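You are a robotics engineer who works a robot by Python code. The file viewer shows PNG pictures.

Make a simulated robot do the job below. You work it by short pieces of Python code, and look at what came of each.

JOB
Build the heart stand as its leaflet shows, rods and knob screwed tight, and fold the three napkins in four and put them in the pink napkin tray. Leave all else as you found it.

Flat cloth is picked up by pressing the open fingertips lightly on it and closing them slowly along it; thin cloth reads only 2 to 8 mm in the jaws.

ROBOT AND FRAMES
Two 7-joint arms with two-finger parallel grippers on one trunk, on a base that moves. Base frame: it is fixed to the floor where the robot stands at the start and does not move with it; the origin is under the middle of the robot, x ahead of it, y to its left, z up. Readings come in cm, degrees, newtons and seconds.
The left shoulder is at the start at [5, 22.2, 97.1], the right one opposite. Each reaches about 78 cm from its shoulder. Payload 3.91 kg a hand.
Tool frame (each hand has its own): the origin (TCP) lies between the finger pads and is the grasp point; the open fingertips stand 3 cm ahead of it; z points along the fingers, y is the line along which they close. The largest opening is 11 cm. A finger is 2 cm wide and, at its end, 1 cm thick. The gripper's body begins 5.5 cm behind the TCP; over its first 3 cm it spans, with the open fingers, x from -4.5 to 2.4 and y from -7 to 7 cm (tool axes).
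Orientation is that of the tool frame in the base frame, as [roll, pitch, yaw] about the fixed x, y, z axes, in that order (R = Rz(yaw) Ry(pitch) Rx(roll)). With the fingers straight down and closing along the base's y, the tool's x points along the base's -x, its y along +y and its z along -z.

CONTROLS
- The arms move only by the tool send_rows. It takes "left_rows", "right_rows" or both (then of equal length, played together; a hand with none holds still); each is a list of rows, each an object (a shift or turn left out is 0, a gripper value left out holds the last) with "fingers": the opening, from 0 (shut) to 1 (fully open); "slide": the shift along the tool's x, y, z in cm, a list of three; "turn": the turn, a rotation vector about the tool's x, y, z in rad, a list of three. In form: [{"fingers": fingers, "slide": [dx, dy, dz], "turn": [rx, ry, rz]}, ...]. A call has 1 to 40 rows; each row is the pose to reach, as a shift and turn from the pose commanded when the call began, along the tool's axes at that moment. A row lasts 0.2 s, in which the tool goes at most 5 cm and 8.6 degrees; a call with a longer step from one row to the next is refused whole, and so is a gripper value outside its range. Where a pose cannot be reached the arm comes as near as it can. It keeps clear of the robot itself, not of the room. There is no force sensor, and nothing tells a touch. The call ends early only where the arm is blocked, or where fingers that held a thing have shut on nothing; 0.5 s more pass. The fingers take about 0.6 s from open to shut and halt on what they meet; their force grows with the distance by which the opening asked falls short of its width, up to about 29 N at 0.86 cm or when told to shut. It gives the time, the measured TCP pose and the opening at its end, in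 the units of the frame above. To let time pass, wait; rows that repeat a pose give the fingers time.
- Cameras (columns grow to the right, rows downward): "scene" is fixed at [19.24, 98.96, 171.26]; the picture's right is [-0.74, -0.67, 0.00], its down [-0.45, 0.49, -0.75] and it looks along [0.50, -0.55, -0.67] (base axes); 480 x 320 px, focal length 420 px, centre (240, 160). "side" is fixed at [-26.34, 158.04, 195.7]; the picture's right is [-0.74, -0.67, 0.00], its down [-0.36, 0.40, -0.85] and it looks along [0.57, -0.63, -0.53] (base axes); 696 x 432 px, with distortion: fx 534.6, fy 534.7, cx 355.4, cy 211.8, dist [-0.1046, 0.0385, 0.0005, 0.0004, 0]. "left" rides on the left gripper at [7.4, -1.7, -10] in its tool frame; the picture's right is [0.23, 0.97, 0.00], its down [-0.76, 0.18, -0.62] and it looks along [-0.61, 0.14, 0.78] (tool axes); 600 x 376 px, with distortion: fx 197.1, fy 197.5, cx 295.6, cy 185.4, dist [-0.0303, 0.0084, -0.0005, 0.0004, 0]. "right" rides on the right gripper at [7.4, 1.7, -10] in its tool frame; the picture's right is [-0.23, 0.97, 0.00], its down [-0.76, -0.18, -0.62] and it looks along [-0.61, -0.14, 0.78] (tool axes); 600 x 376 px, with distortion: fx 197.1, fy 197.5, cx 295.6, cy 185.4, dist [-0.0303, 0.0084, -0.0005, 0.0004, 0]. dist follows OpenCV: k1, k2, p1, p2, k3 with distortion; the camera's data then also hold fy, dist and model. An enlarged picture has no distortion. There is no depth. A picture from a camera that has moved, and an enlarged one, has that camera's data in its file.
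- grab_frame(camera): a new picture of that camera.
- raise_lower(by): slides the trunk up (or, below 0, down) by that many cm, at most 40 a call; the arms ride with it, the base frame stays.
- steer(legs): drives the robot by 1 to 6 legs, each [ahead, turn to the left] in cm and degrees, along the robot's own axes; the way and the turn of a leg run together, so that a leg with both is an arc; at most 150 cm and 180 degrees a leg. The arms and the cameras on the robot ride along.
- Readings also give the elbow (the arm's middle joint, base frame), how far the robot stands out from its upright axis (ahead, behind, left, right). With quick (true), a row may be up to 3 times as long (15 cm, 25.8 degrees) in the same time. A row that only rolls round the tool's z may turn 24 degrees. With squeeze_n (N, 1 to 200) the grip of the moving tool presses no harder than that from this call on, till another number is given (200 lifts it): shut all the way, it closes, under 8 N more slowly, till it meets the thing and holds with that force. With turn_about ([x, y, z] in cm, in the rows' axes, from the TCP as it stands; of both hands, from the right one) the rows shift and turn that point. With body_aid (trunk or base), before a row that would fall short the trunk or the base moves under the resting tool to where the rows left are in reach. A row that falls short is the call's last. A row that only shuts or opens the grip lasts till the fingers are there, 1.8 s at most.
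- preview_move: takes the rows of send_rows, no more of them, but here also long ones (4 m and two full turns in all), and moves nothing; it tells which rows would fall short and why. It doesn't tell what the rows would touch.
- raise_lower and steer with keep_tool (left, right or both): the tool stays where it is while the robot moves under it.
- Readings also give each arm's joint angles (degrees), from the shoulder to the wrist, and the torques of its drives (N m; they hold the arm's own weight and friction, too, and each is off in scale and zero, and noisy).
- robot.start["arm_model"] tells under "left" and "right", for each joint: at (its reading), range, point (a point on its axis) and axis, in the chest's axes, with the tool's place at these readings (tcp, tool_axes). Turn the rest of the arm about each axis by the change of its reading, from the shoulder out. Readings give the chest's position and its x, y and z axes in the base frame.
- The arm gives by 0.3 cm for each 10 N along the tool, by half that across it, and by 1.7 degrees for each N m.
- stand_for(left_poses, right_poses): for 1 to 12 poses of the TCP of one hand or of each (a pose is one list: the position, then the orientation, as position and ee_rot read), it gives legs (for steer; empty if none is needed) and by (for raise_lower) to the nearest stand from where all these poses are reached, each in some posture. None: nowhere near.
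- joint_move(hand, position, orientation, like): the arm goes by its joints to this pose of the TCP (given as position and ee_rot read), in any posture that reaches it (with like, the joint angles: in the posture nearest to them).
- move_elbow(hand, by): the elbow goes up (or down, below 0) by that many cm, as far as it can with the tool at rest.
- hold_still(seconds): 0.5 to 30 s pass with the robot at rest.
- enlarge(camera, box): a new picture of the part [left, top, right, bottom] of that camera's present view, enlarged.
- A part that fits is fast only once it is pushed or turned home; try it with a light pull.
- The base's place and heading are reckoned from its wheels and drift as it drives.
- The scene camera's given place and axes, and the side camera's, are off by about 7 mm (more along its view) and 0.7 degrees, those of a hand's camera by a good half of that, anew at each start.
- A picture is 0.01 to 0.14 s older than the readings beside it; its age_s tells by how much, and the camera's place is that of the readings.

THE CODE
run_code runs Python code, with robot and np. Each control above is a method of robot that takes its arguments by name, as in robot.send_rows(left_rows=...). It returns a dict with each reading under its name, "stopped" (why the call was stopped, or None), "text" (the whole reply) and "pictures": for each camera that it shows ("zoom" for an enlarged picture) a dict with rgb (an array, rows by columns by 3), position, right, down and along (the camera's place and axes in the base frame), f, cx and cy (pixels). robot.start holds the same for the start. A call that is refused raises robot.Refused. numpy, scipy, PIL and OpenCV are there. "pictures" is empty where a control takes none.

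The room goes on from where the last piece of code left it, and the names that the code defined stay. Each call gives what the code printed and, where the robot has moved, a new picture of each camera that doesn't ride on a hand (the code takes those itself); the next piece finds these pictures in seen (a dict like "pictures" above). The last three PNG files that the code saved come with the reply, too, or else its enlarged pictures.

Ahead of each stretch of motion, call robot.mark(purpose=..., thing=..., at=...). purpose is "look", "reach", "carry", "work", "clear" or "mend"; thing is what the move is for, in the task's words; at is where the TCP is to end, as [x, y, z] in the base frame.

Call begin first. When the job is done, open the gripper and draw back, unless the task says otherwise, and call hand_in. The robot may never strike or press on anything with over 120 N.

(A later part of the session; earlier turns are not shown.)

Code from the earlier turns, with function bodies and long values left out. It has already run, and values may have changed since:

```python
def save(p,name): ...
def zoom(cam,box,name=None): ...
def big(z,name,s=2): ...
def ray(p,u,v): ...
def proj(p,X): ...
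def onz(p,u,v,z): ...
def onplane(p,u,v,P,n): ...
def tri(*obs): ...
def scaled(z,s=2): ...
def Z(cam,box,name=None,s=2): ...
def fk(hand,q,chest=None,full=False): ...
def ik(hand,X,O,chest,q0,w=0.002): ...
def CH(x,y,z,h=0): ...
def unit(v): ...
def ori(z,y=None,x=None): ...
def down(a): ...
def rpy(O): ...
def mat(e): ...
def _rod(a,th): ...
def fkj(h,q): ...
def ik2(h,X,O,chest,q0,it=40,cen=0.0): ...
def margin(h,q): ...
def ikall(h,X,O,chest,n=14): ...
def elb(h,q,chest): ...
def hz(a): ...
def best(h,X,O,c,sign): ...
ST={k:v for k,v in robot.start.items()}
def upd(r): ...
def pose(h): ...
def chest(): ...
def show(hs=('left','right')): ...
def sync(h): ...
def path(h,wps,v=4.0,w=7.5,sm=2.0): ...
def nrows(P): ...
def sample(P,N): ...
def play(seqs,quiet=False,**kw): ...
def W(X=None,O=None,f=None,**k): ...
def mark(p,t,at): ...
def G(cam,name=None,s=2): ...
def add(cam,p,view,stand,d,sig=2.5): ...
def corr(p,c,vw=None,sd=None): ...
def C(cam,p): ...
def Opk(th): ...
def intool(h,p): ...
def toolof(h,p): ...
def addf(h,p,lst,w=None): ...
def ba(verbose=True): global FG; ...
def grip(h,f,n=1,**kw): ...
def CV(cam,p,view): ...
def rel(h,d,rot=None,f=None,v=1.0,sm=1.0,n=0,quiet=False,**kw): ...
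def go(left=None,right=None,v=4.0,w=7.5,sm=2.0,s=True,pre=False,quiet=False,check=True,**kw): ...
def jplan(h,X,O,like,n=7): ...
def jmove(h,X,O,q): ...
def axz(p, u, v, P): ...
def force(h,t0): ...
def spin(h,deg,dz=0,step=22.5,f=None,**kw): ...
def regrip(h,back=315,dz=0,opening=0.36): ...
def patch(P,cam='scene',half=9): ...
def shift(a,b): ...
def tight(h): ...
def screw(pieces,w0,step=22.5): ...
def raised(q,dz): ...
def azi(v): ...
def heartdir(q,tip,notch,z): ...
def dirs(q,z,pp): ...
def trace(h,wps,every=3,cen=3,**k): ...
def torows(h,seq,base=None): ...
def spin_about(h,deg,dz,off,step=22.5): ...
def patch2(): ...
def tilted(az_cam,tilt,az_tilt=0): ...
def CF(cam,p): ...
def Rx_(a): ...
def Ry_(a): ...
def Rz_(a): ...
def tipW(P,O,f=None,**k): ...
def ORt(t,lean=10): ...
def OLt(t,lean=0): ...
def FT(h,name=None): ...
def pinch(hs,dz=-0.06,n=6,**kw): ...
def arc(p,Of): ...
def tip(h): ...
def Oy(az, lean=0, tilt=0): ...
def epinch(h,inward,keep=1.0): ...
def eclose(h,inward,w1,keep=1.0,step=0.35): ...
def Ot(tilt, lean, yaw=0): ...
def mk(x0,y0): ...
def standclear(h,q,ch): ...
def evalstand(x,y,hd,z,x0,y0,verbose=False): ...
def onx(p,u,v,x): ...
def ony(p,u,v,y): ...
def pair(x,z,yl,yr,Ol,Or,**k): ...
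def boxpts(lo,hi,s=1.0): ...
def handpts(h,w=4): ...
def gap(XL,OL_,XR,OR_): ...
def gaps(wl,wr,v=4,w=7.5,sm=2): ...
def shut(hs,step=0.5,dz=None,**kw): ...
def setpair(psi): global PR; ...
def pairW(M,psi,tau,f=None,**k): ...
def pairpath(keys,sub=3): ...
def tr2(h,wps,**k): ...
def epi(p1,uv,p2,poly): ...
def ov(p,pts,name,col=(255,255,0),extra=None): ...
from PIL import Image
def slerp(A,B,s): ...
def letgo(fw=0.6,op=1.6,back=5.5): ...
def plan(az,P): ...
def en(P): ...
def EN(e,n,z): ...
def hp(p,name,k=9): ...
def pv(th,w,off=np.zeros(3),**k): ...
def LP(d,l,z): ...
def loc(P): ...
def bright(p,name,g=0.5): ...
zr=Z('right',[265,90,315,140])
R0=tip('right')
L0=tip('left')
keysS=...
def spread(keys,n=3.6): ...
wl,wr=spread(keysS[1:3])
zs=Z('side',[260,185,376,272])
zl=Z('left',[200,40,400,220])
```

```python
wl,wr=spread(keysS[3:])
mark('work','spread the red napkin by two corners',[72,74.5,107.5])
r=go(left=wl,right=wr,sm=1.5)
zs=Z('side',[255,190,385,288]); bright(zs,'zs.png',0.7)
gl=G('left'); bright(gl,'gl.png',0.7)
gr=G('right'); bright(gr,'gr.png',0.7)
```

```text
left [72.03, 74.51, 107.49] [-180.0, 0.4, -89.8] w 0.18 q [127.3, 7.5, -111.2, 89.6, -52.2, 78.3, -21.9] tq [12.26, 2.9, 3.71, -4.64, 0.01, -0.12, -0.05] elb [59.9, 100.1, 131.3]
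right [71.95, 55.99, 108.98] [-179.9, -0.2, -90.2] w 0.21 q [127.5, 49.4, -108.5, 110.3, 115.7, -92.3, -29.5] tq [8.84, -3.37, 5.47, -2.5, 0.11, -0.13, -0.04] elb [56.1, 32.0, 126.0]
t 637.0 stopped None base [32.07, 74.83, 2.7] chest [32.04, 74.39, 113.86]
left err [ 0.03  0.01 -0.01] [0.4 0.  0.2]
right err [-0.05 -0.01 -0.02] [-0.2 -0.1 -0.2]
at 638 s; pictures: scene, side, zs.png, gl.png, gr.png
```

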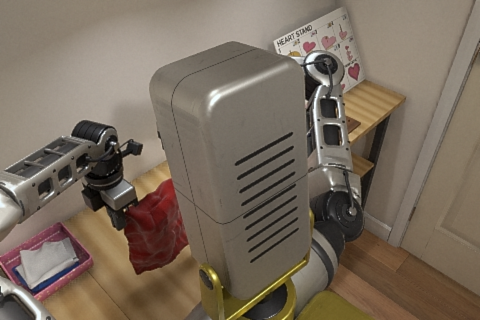

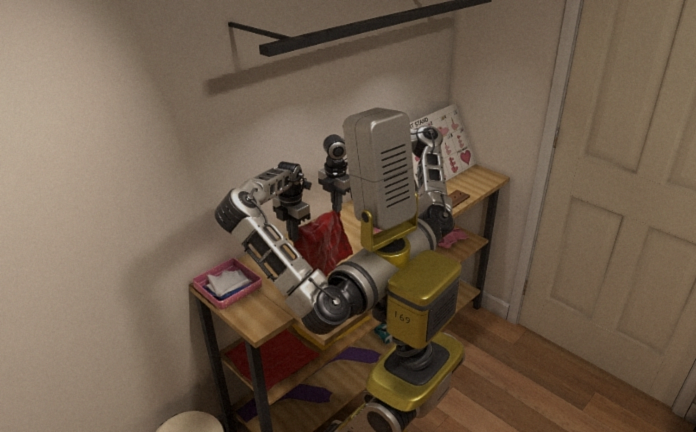

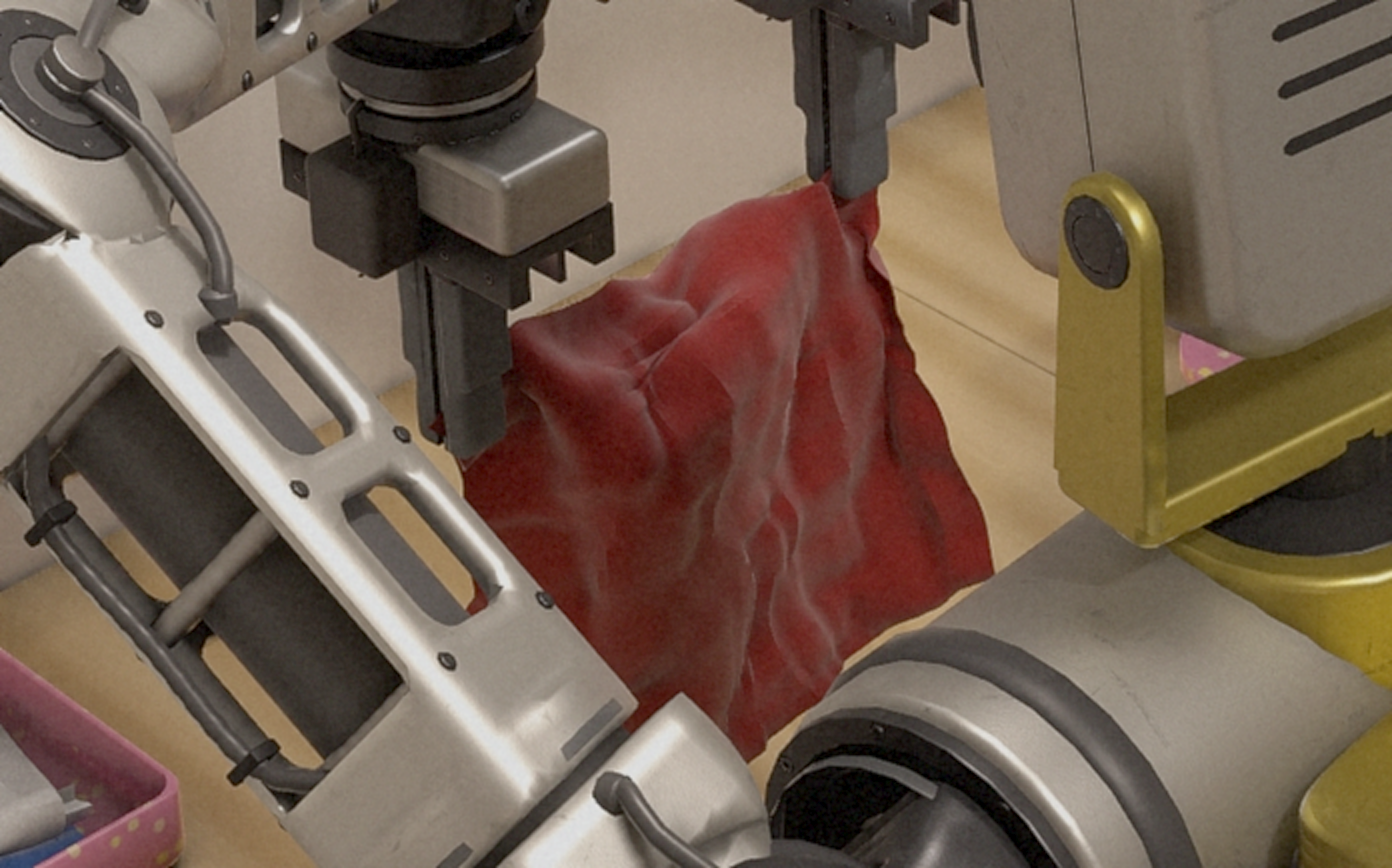

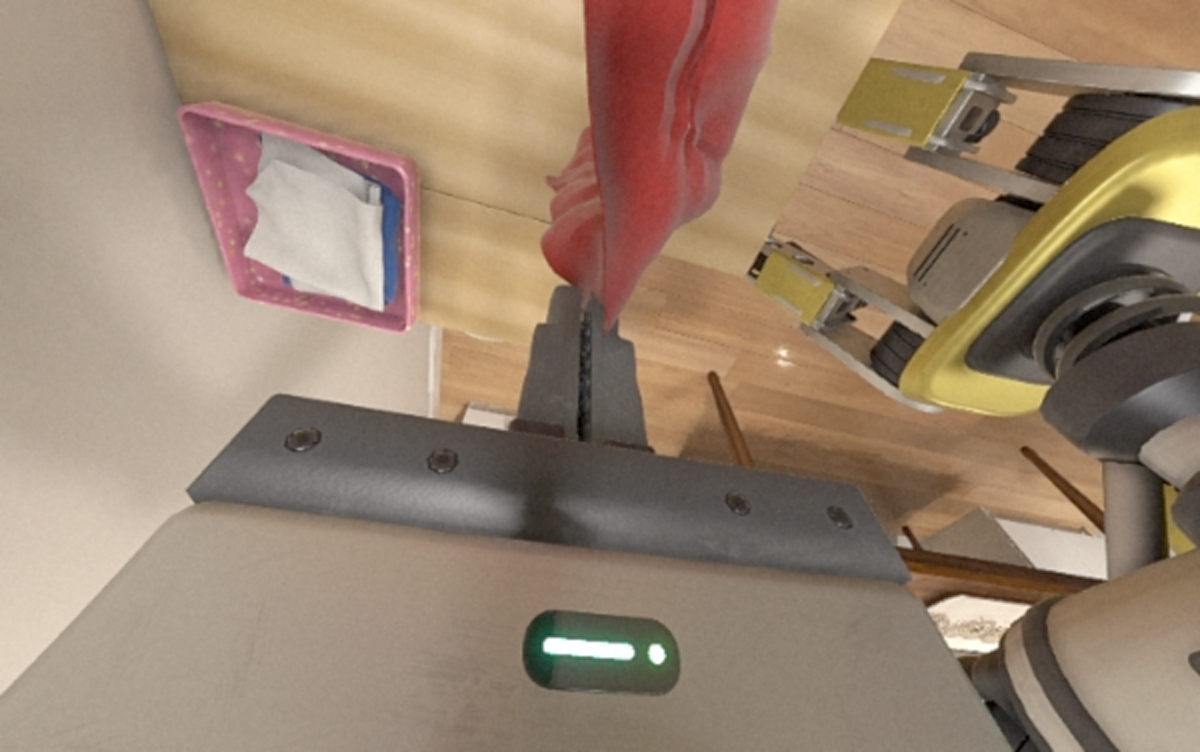

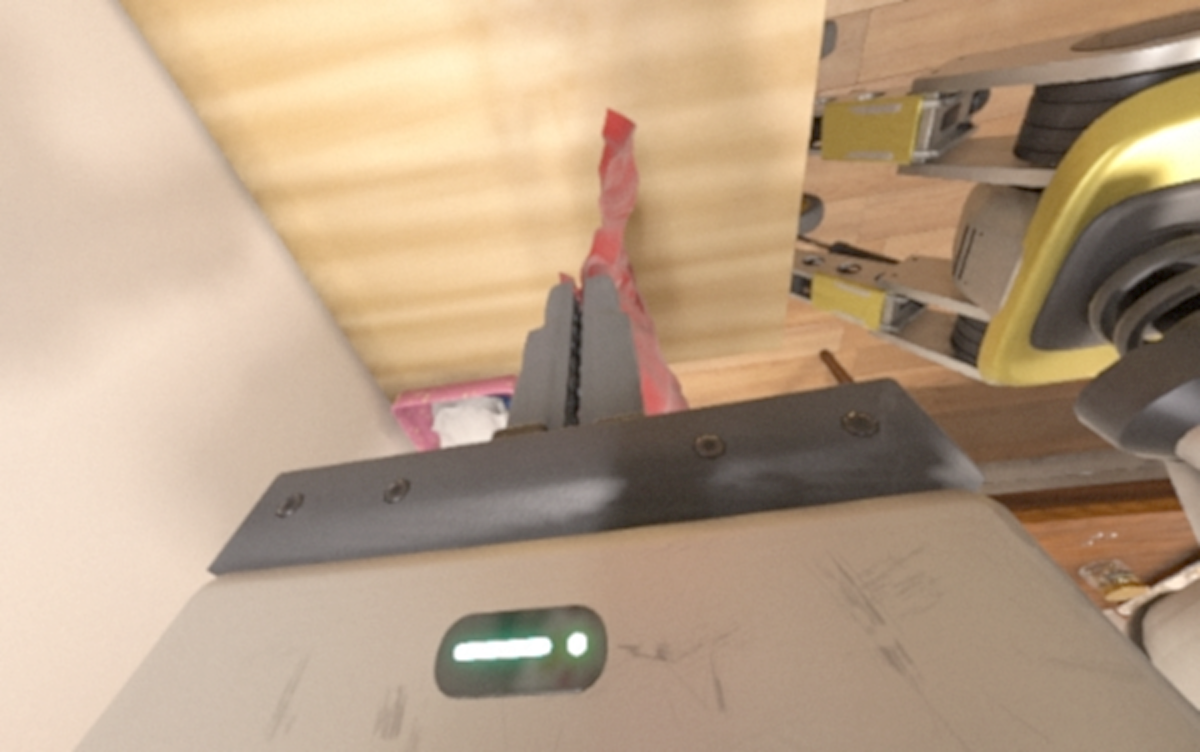

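```python
zc=Z('scene',[105,170,215,285]); bright(zc,'zc.png',0.7)
zl=Z('left',[250,40,340,160]); bright(zl,'zl.png',0.7)
zr=Z('right',[260,40,350,160]); bright(zr,'zr.png',0.7)
ps=CF('side',zs); 
print(tri((ps,995,573),(CF('right',gr),610,108)))
```

```text
(array([69.35, 51.44, 87.65]), array([0.27, 0.27]))
at 638 s; pictures: zc.png, zl.png, zr.png
```

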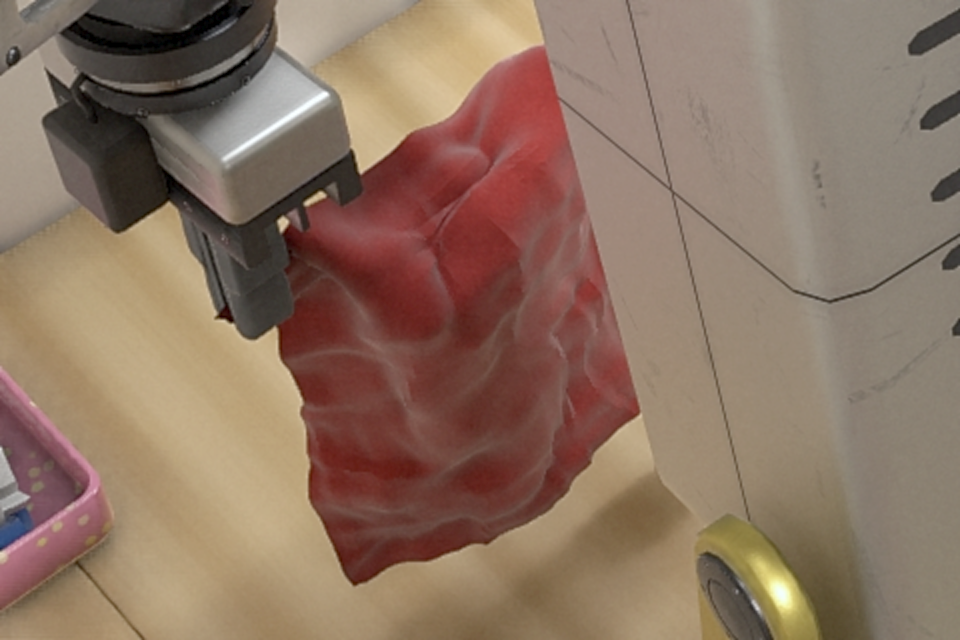

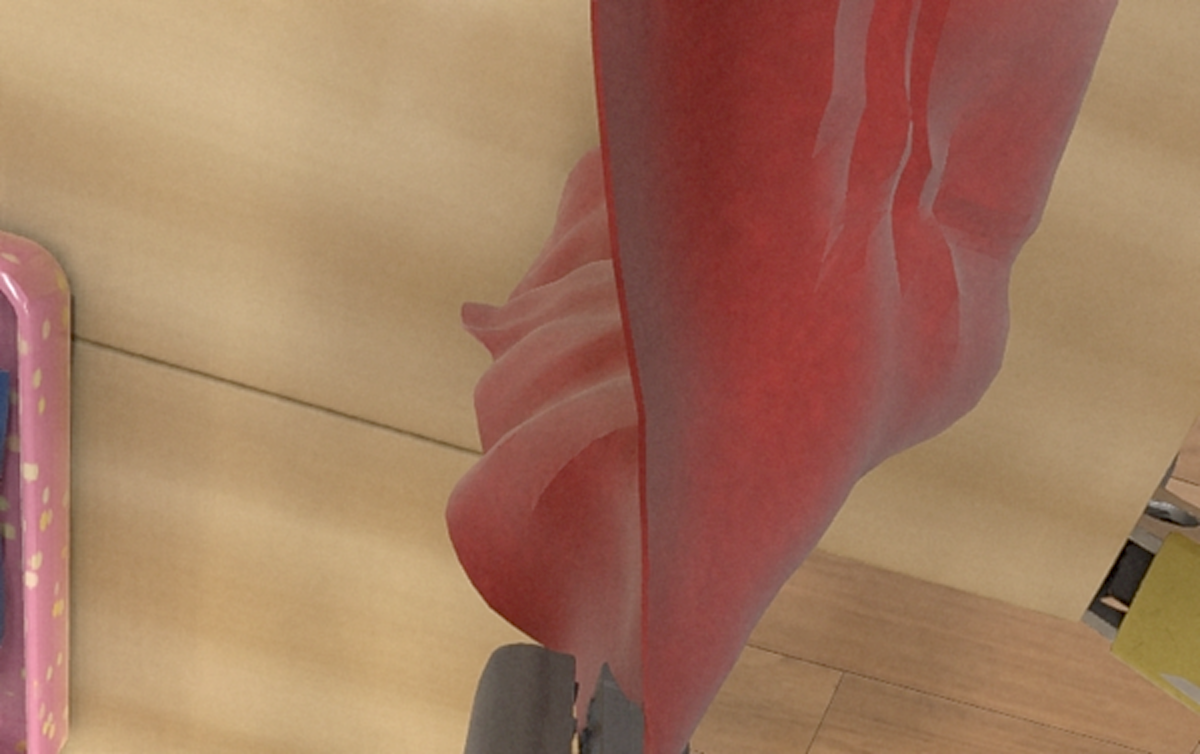

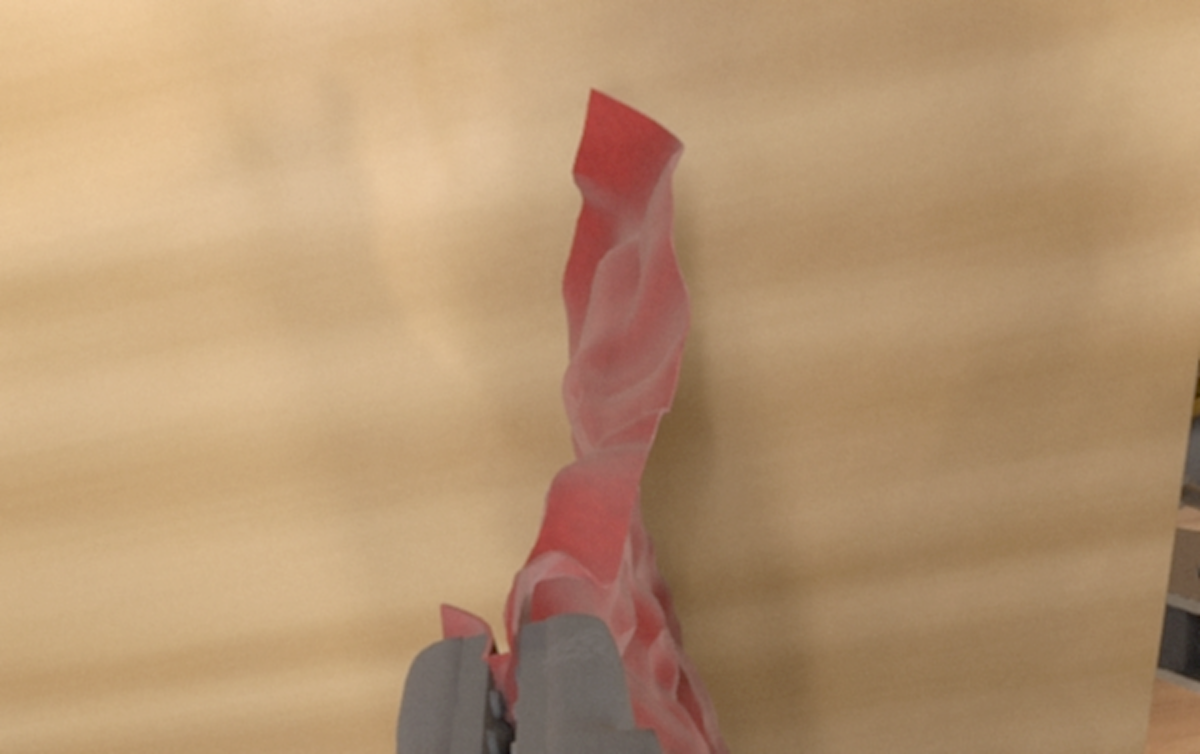

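```python
pl=CF('left',zl); pr=CF('right',zr); pc=CF('scene',zc); ps=CF('side',zs)
print('C',tri((pc,355,585),(pl,463,303)), tri((pc,355,585),(pl,510,300)), epi(pc,(355,585),pl,[(463,303),(510,300),(560,225),(570,175),(598,148)]))
print('D',tri((ps,995,573),(pr,592,88)), tri((ps,995,573),(pr,683,148)), tri((ps,983,515),(pr,592,88)))
for uv in [(355,585),(420,562),(487,544),(560,495),(638,412)]: print('hem',uv,onx(pc,*uv,72.0))
for uv in [(280,330),(300,410),(310,495)]: print('left edge',uv,onx(pc,*uv,72.5))
for uv in [(512,325),(610,280),(650,278),(720,210),(825,183)]: print('top',uv,onx(ps,*uv,72.0))
print('B tip',onx(pc,215,317,72.0))
print(tip('left'),tip('right'))
```

```text
C (array([74.32, 73.96, 84.49]), array([1.23, 1.23])) (array([73.52, 73.83, 85.09]), array([0.74, 0.74])) (array([73.35, 73.12, 84.48]), np.float64(0.02), array([548., 243.]))
D (array([69.48, 51.36, 87.55]), array([0.3, 0.3])) (array([67.94, 52.79, 89.1 ]), array([0.15, 0.15])) (array([69.72, 51.33, 90.14]), array([0.02, 0.02]))
hem (355, 585) [72.   73.73 86.58]
hem (420, 562) [72.   70.66 84.8 ]
hem (487, 544) [72.   67.37 82.48]
hem (560, 495) [72.   63.23 81.76]
hem (638, 412) [72.   58.31 83.04]
left edge (280, 330) [ 72.5   73.43 102.59]
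left edge (300, 410) [72.5  73.59 97.89]
left edge (310, 495) [72.5  74.21 92.99]
top (512, 325) [ 72.    71.88 108.03]
top (610, 280) [ 72.    67.39 107.65]
top (650, 278) [ 72.    65.55 106.83]
top (720, 210) [ 72.    62.11 107.99]
top (825, 183) [ 72.    56.93 106.69]
B tip [ 72.    75.81 105.94]
[ 72.03  74.53 104.49] [ 71.96  55.98 105.98]
at 638 s; pictures: none, as the robot has not moved
```

```python
O8=Ot(-8,0)
wl=[tipW([66,75.3,105.5],Ot(-4,0),n=4),tipW([59,75.6,103.4],O8,n=4.5)]
wr=[tipW([66,56.3,104.8],Ot(-4,0),n=4),tipW([59,56.4,102.3],O8,n=4.5)]
gaps(wl,wr); trace('left',wl,every=4); trace('right',wr,every=4); tr2('right',wr)
mark('work','fold the red napkin in half',[59.4,75.6,106.4])
r=go(left=wl,right=wr,sm=2)
```

```text
gaps [np.float64(3.5), np.float64(3.6), np.float64(3.7), np.float64(3.8), np.float64(4.0), np.float64(4.0), np.float64(4.1), np.float64(4.1), np.float64(4.2), np.float64(4.2), np.float64(4.2)]
1 [ 71.66  74.56 107.55] [ 127.    8. -110.   90.  -52.   79.  -21.] 0.0 [ 60. 100. 131.]
5 [ 66.53  75.23 108.31] [ 128.   12. -106.  100.  -50.   80.  -15.] 0.0 [ 59. 102. 132.]
9 [ 60.8   75.54 106.8 ] [ 128.   14. -103.  111.  -48.   77.   -7.] 0.0 [ 59. 103. 132.]
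11 [ 59.42  75.6  106.37] [ 127.   15. -102.  113.  -48.   76.   -5.] 0.0 [ 59. 104. 131.]
1 [ 71.58  56.01 108.9 ] [ 127.   50. -108.  111.  116.  -92.  -29.] 0.0 [ 56.  32. 126.]
5 [ 66.52  56.27 107.81] [ 128.   53. -107.  121.  119.  -93.  -23.] 0.0 [ 55.  31. 125.]
9 [ 60.8   56.38 105.79] [ 127.   57. -106.  132.  122.  -91.  -16.] 0.0 [ 54.  29. 124.]
11 [ 59.42  56.4  105.27] [ 127.   58. -105.  135.  123.  -91.  -14.] 0.0 [ 53.  29. 124.]
right stand clearance 19.1 end q [ 127.   58. -105.  135.  123.  -91.  -14.] 0.0
left [59.33, 75.58, 106.37] [172.3, -0.2, -90.0] w 0.18 q [133.2, 13.3, -107.4, 113.7, -43.8, 71.5, -8.5] tq [10.31, 2.6, 3.29, -4.87, 0.22, 0.03, -0.07] elb [57.5, 102.9, 133.5]
right [59.43, 56.39, 105.3] [172.1, 0.0, -89.9] w 0.21 q [129.0, 58.1, -107.5, 134.6, 123.2, -89.9, -14.5] tq [5.5, -3.27, 4.9, -1.55, 0.19, -0.02, 0.06] elb [53.2, 28.9, 124.3]
t 640.8 stopped None base [32.07, 74.83, 2.7] chest [32.03, 74.39, 113.86]
left err [-0.09 -0.02 -0.  ] [-0.2 -0.3  0. ]
right err [ 0.01 -0.01  0.03] [ 0.  -0.1  0.1]
at 641 s; pictures: scene, side
```

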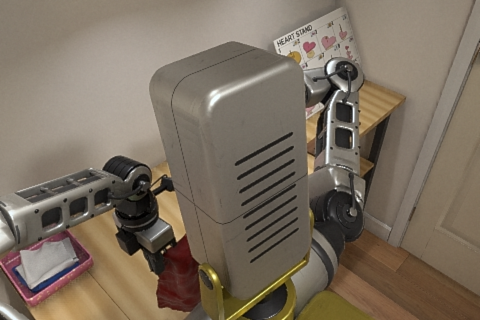

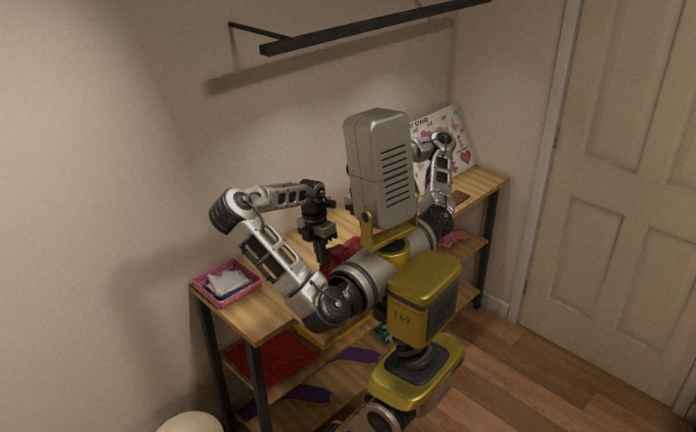

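```python
zc=Z('scene',[115,190,235,320]); bright(zc,'zc.png',0.7)
gl=G('left'); bright(gl,'gl.png',0.7)
gr=G('right'); bright(gr,'gr.png',0.7)
```

```text
at 643 s; pictures: zc.png, gl.png, gr.png
```

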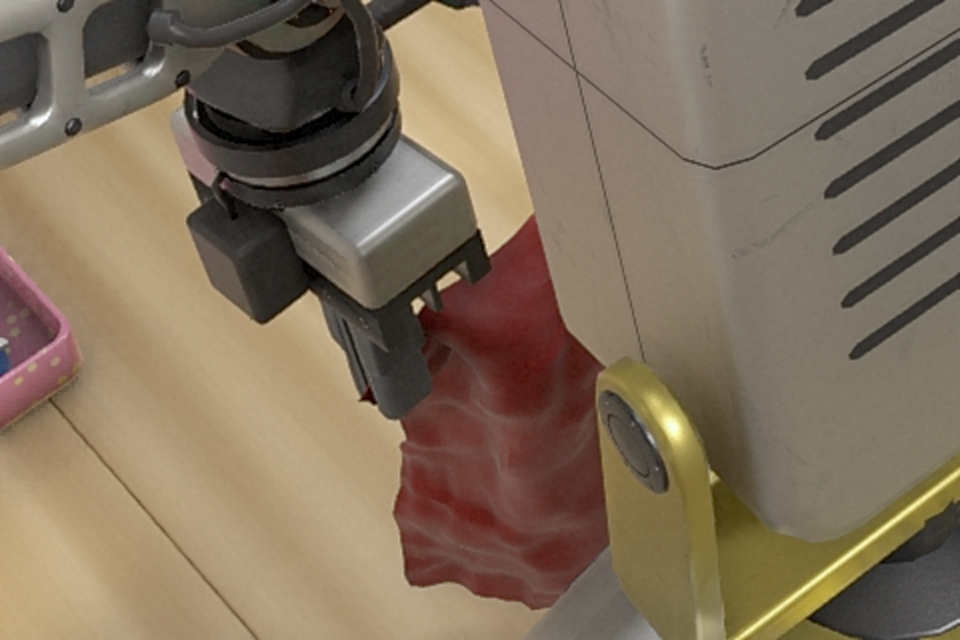

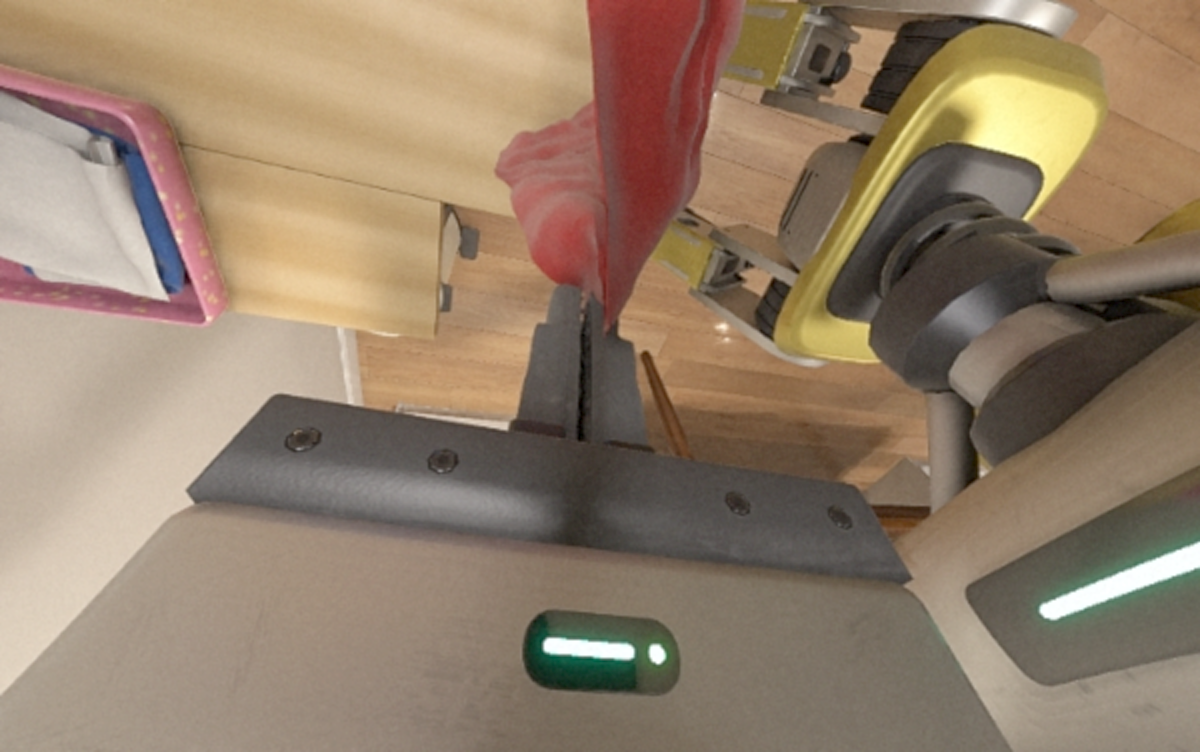

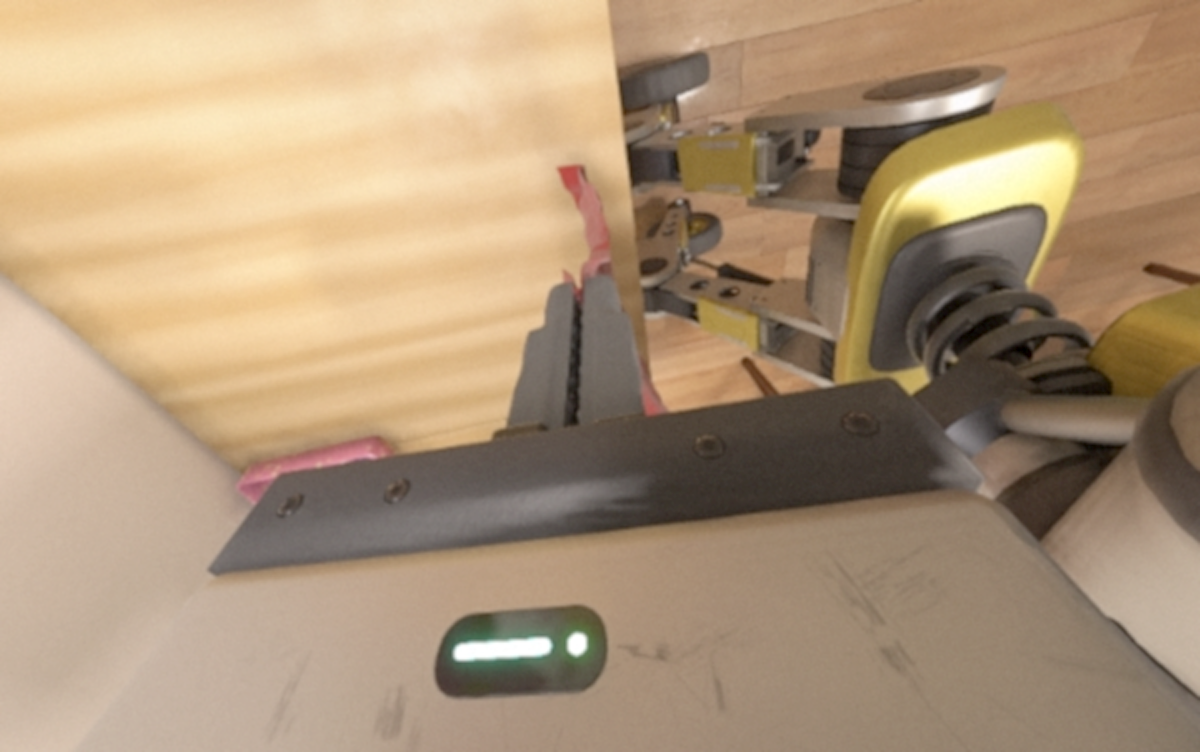

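```python
zl=Z('left',[235,40,325,160]); bright(zl,'zl.png',0.7)
zr=Z('right',[260,70,330,160]); bright(zr,'zr.png',0.7)
pl=CF('left',gl); pc=CF('scene',zc); pr=CF('right',gr)
lpoly=[(560,283),(530,255),(512,205),(510,185),(497,172),(503,150),(520,133),(545,128),(572,118),(592,102)]
for uv in [(402,420),(403,470),(395,515),(405,560),(410,585),(450,582),(490,598),(540,608)]:
    print(uv,epi(pc,uv,pl,lpoly))
for z in (82,83,84,85): print(z,onz(pr,558,168,z),onz(pr,583,165,z))
```

```text
(402, 420) (array([61.95, 73.78, 97.07]), np.float64(0.0), array([511., 199.]))
(403, 470) (array([62.02, 74.24, 93.77]), np.float64(0.0), array([510., 188.]))
(395, 515) (array([61.95, 75.14, 91.43]), np.float64(0.0), array([511., 193.]))
(405, 560) (array([62.85, 74.75, 86.12]), np.float64(0.01), array([500., 161.]))
(410, 585) (array([62.82, 74.84, 84.08]), np.float64(0.0), array([502., 155.]))
(450, 582) (array([61.84, 73.4 , 83.61]), np.float64(0.0), array([518., 135.]))
(490, 598) (array([60.03, 72.6 , 83.32]), np.float64(0.01), array([544., 128.]))
(540, 608) (array([58.04, 71.4 , 83.25]), np.float64(0.01), array([574., 116.]))
82 [58.48 55.19 82.  ] [56.54 55.46 82.  ]
83 [58.5  55.01 83.  ] [56.61 55.28 83.  ]
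84 [58.51 54.84 84.  ] [56.69 55.09 84.  ]
85 [58.53 54.66 85.  ] [56.76 54.91 85.  ]
at 643 s; pictures: zl.png, zr.png
```

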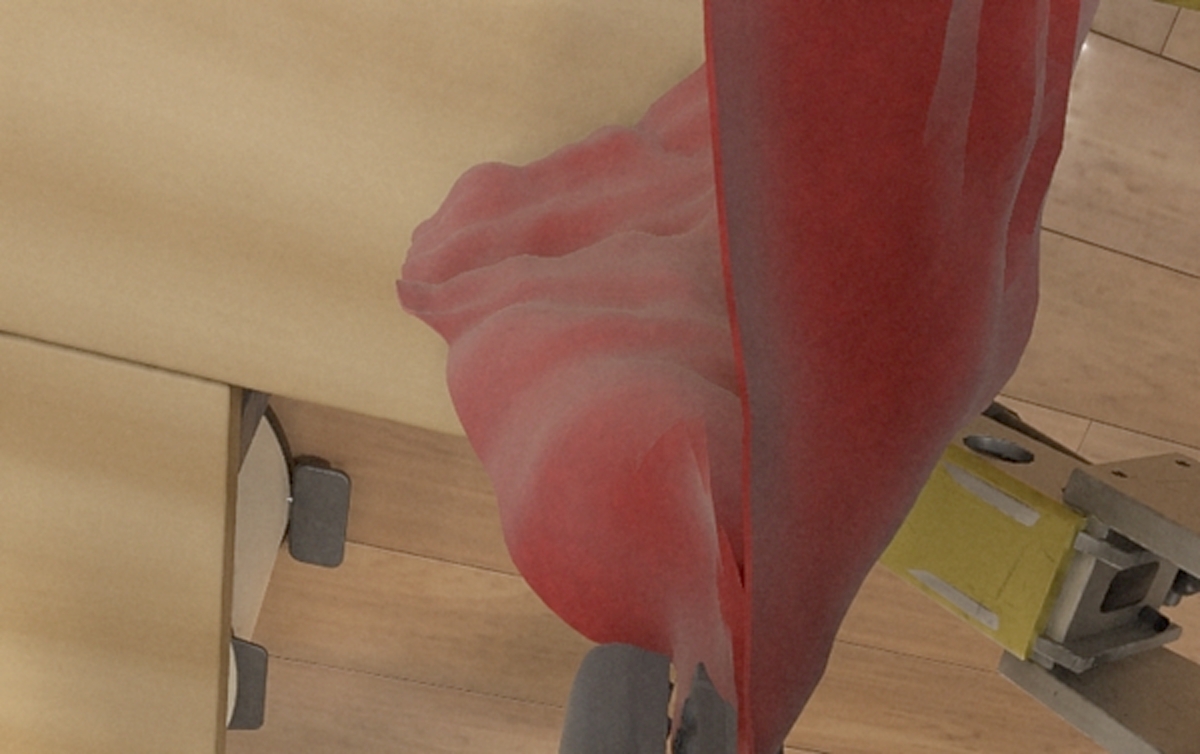

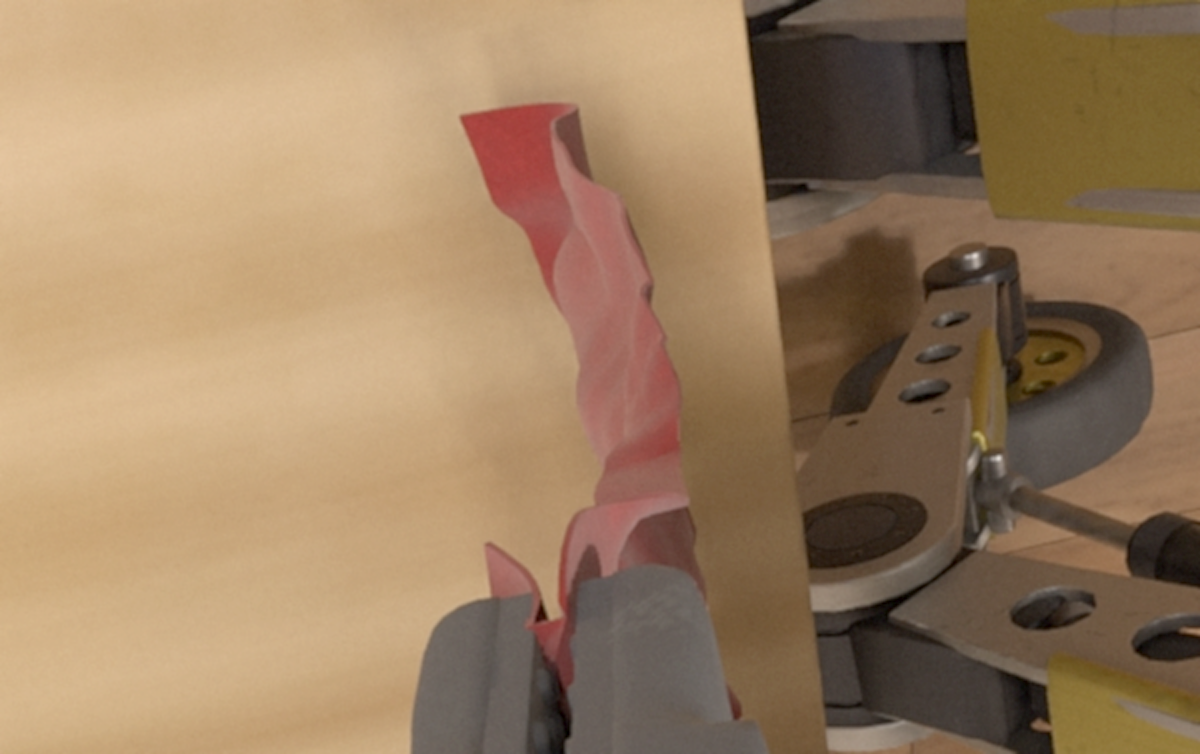

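```python
kk=[(60.3,99.3,-8),(63.5,97.4,-6),(68,93.7,-3),(74.3,88.3,0)]
wl=[tipW([x,75.6,z+1.1],Ot(t,0),v=2) for x,z,t in kk]
wr=[tipW([x,56.4,z],Ot(t,0),v=2) for x,z,t in kk]
trace('left',wl,every=4); tr2('right',wr)
mark('work','fold the red napkin in half',[74.3,75.6,92.4])
r=go(left=wl,right=wr,sm=1.5,s=False)
```

```text
1 [ 59.55  75.58 105.9 ] [ 132.   13. -107.  114.  -45.   71.   -8.] 0.0 [ 58. 103. 133.]
5 [ 64.25  75.6  101.05] [ 124.   12. -112.  109.  -55.   69.  -10.] 0.0 [ 61. 102. 130.]
9 [70.07 75.6  96.12] [ 115.   10. -115.  100.  -65.   68.  -14.] 0.0 [ 63. 101. 126.]
13 [74.3 75.6 92.4] [ 107.    8. -116.   91.  -72.   68.  -17.] 0.0 [ 64. 101. 122.]
right stand clearance 11.5 end q [ 102.   49. -112.  111.   93.  -75.  -27.] 0.0
left [74.31, 75.63, 92.32] [179.6, 0.0, -90.2] w 0.18 q [113.4, 4.3, -123.9, 90.5, -62.9, 60.7, -21.3] tq [12.88, 1.6, 3.82, -3.88, 0.12, 0.1, -0.11] elb [63.6, 98.8, 124.7]
right [74.28, 56.39, 91.27] [-180.0, 0.3, -90.0] w 0.21 q [107.5, 47.0, -119.1, 110.8, 96.0, -70.7, -27.3] tq [10.2, -1.59, 6.48, -0.31, 0.02, 0.05, -0.04] elb [60.0, 33.0, 119.5]
t 645.9 stopped None base [32.07, 74.83, 2.7] chest [32.03, 74.4, 113.89]
left err [ 0.01  0.03 -0.08] [ 0.   0.4 -0.2]
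right err [-0.02 -0.01 -0.03] [ 0.3 -0.   0. ]
at 646 s; pictures: scene, side
```

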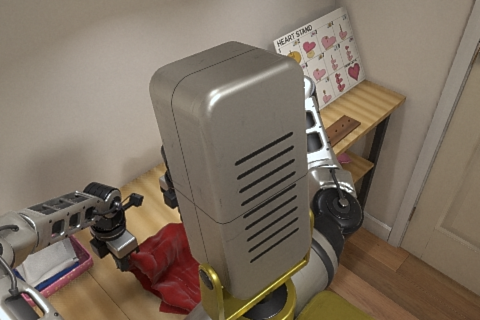

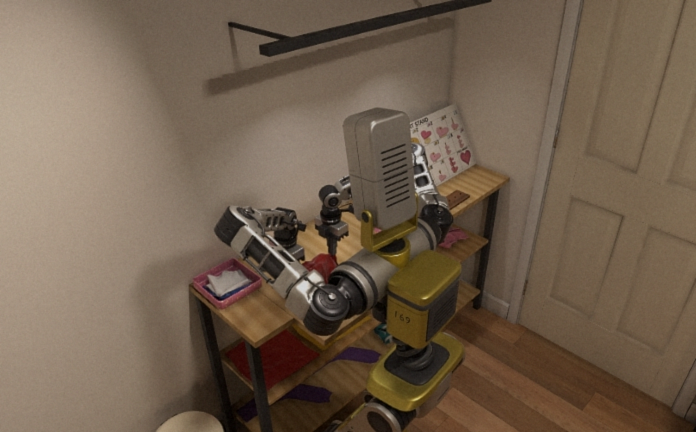

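```python
zc=Z('scene',[105,190,235,320]); bright(zc,'zc.png',0.7)
gl=G('left'); bright(gl,'gl.png',0.7)
gr=G('right'); bright(gr,'gr.png',0.7)
```

```text
at 646 s; pictures: zc.png, gl.png, gr.png
```

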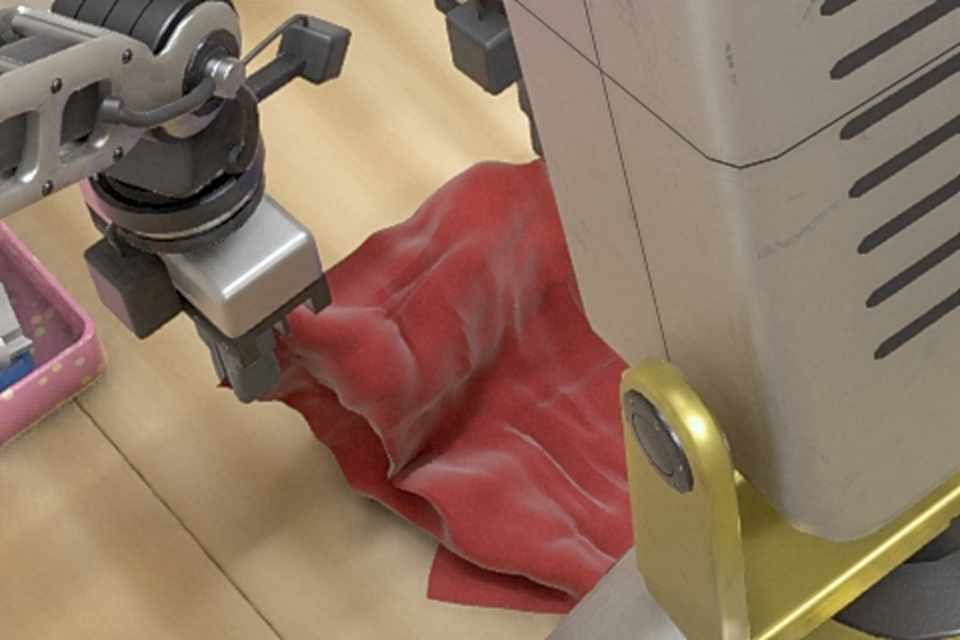

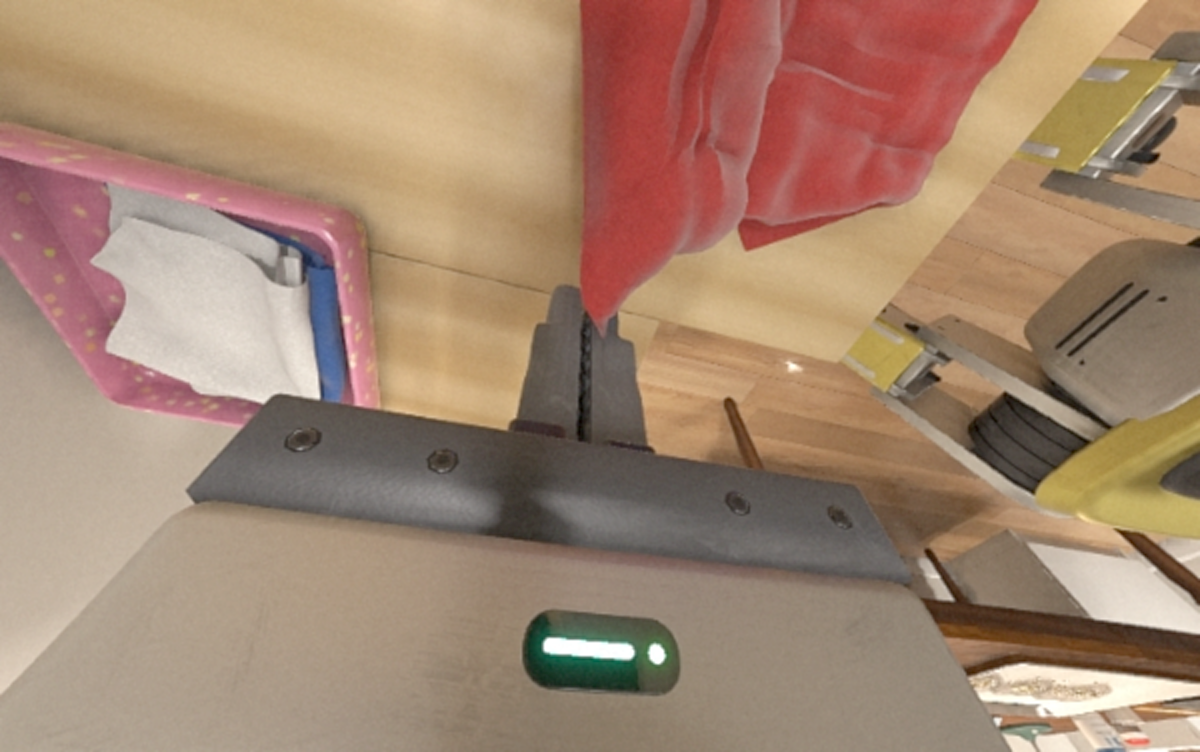

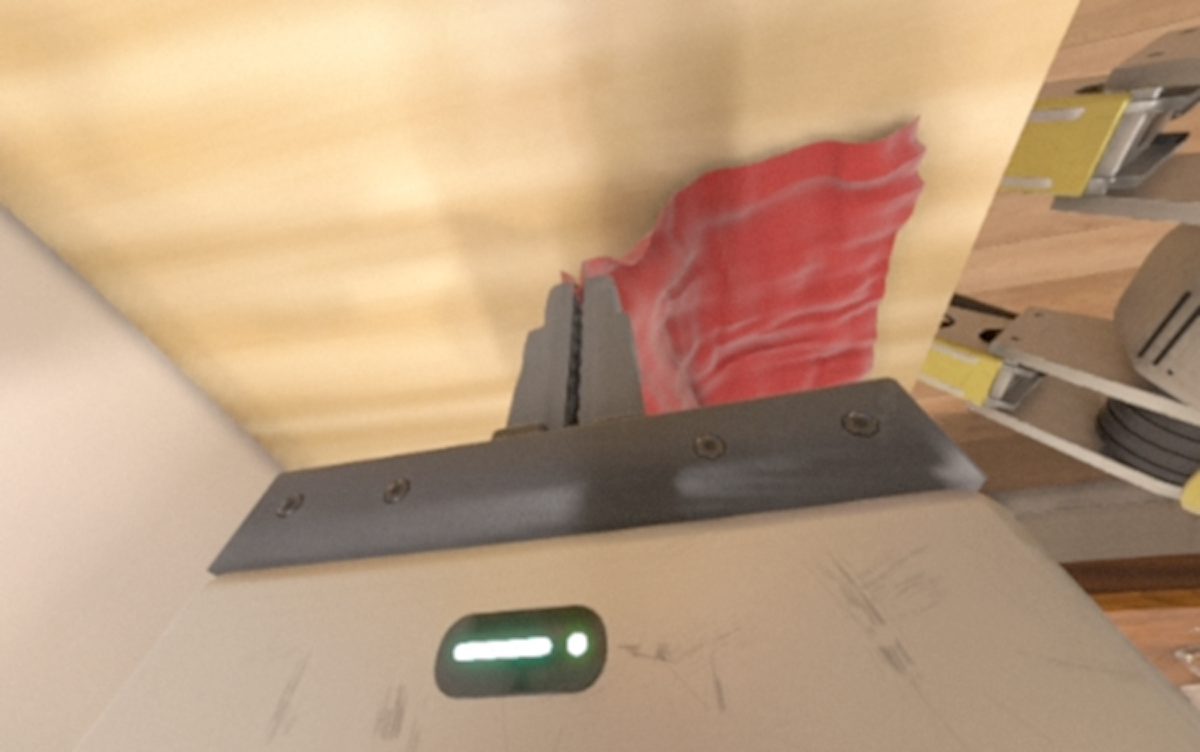

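```python
zl=Z('left',[350,0,530,140]); bright(zl,'zl.png',0.7)
zc=Z('scene',[140,265,200,320]); bright(zc,'zc.png',0.7)
pl=CF('left',gl); pr=CF('right',gr)
for uv in [(746,250),(738,228),(800,232),(870,207),(905,202),(920,190),(937,153),(965,100),(1000,50),(1035,0)]: print(uv,onz(pl,*uv,80.6),onz(pl,*uv,82.0))
for uv in [(918,118),(925,185),(890,250),(872,370),(820,142),(705,175)]: print('R',uv,onz(pr,*uv,80.6))
```

```text
(746, 250) [64.79 74.4  80.6 ] [65.49 73.98 82.  ]
(738, 228) [65.83 73.33 80.6 ] [66.47 72.98 82.  ]
(800, 232) [62.27 72.7  80.6 ] [63.13 72.38 82.  ]
(870, 207) [59.24 70.53 80.6 ] [60.29 70.36 82.  ]
(905, 202) [57.52 69.84 80.6 ] [58.68 69.71 82.  ]
(920, 190) [57.17 69.11 80.6 ] [58.35 69.03 82.  ]
(937, 153) [57.63 67.4  80.6 ] [58.79 67.42 82.  ]
(965, 100) [58.05 65.2  80.6 ] [59.18 65.36 82.  ]
(1000, 50) [58.04 63.32 80.6 ] [59.17 63.6  82.  ]
(1035, 0) [58.05 61.7  80.6 ] [59.18 62.08 82.  ]
R (918, 118) [58.38 54.57 80.6 ]
R (925, 185) [57.23 57.75 80.6 ]
R (890, 250) [58.16 60.98 80.6 ]
R (872, 370) [57.31 69.89 80.6 ]
R (820, 142) [62.65 54.63 80.6 ]
R (705, 175) [68.02 54.93 80.6 ]
at 646 s; pictures: zl.png, zc.png
```

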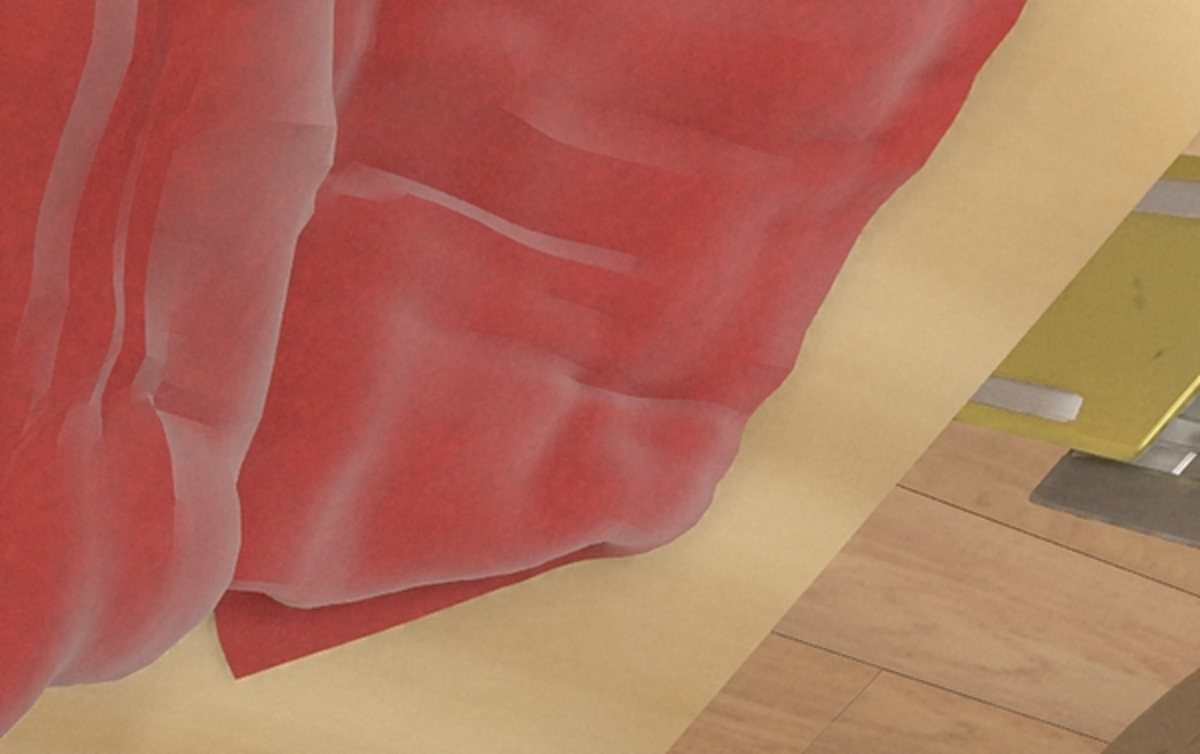

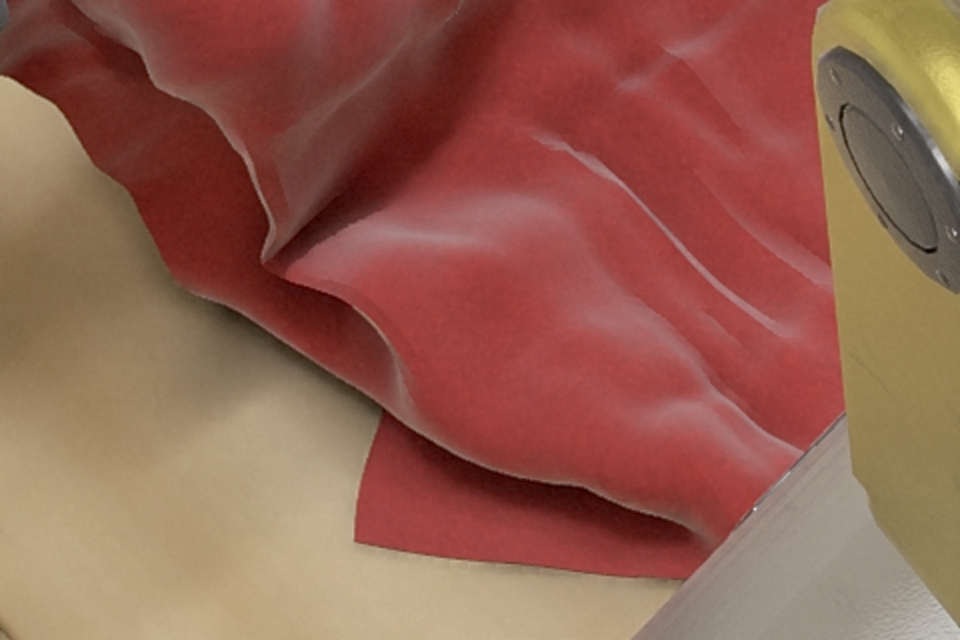

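```python
def ikp(h,P,O,q0=None):
    q=np.array(ST[h+'_joint angles']) if q0 is None else q0
    q,e=ik2(h,np.array(P,float)-3*O[:,2],O,chest(),q,it=40,cen=3); return q.round(),round(e,2),elb(h,q,chest()).round()
for x,y in [(71.5,62),(70,66),(77,66),(77,68),(79,68),(79,66)]:
    print(x,y,'L',ikp('left',[x,y,80.4],Ot(0,24)),'R',ikp('right',[x-10.3,y,79.94],Ot(0,0)))
print(ikp('left',[82,77,89.4],Ot(0,0)),ikp('right',[82,58,88.3],Ot(0,0)))
print(ikp('left',[70,77,81.2],Ot(26,0)),ikp('right',[71.5,58,81.2],Ot(11,0)),ikp('right',[71.5,58,81.2],Ot(25,0)))
```

```text
71.5 62 L (array([  91.,   -1., -118.,   85.,  -80.,   39.,  -12.]), np.float64(0.0), array([ 66.,  96., 114.])) R (array([  91.,   41., -120.,  132.,   70.,  -68.,    7.]), np.float64(0.0), array([ 63.,  36., 113.]))
70 66 L (array([  94.,    6., -121.,   95.,  -84.,   36.,   -8.]), np.float64(0.0), array([ 66., 100., 115.])) R (array([  91.,   31., -119.,  131.,   71.,  -68.,   16.]), np.float64(0.0), array([ 65.,  40., 113.]))
77 66 L (array([  89.,    4., -115.,   77.,  -73.,   44.,  -29.]), np.float64(0.0), array([ 66.,  99., 112.])) R (array([  92.,   31., -117.,  118.,   79.,  -66.,    1.]), np.float64(0.0), array([ 65.,  40., 114.]))
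77 68 L (array([  89.,    8., -116.,   80.,  -73.,   43.,  -29.]), np.float64(0.0), array([ 65., 100., 113.])) R (array([  92.,   27., -117.,  115.,   80.,  -66.,    3.]), np.float64(0.0), array([ 66.,  42., 114.]))
79 68 L (array([  88.,    6., -114.,   74.,  -70.,   45.,  -35.]), np.float64(0.0), array([ 66., 100., 112.])) R (array([  92.,   27., -116.,  111.,   82.,  -66.,   -1.]), np.float64(0.0), array([ 66.,  42., 114.]))
79 66 L (array([  87.,    3., -113.,   70.,  -70.,   46.,  -34.]), np.float64(0.0), array([ 66.,  98., 112.])) R (array([  92.,   31., -117.,  113.,   81.,  -66.,   -3.]), np.float64(0.0), array([ 65.,  40., 114.]))
(array([ 103.,    4., -117.,   70.,  -68.,   71.,  -34.]), np.float64(0.0), array([ 65.,  99., 120.])) (array([ 101.,   37., -112.,   90.,   99.,  -75.,  -38.]), np.float64(0.0), array([ 63.,  37., 118.]))
(array([ 106.,    1., -131.,  117., -122.,   59.,   36.]), np.float64(0.0), array([ 65.,  97., 121.])) (array([  94.,   48., -119.,  122.,   66.,  -65.,   -6.]), np.float64(0.0), array([ 60.,  33., 115.])) (array([  90.,   50., -121.,  131.,   42.,  -69.,    9.]), np.float64(0.0), array([ 60.,  32., 113.]))
at 646 s; pictures: none, as the robot has not moved
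```

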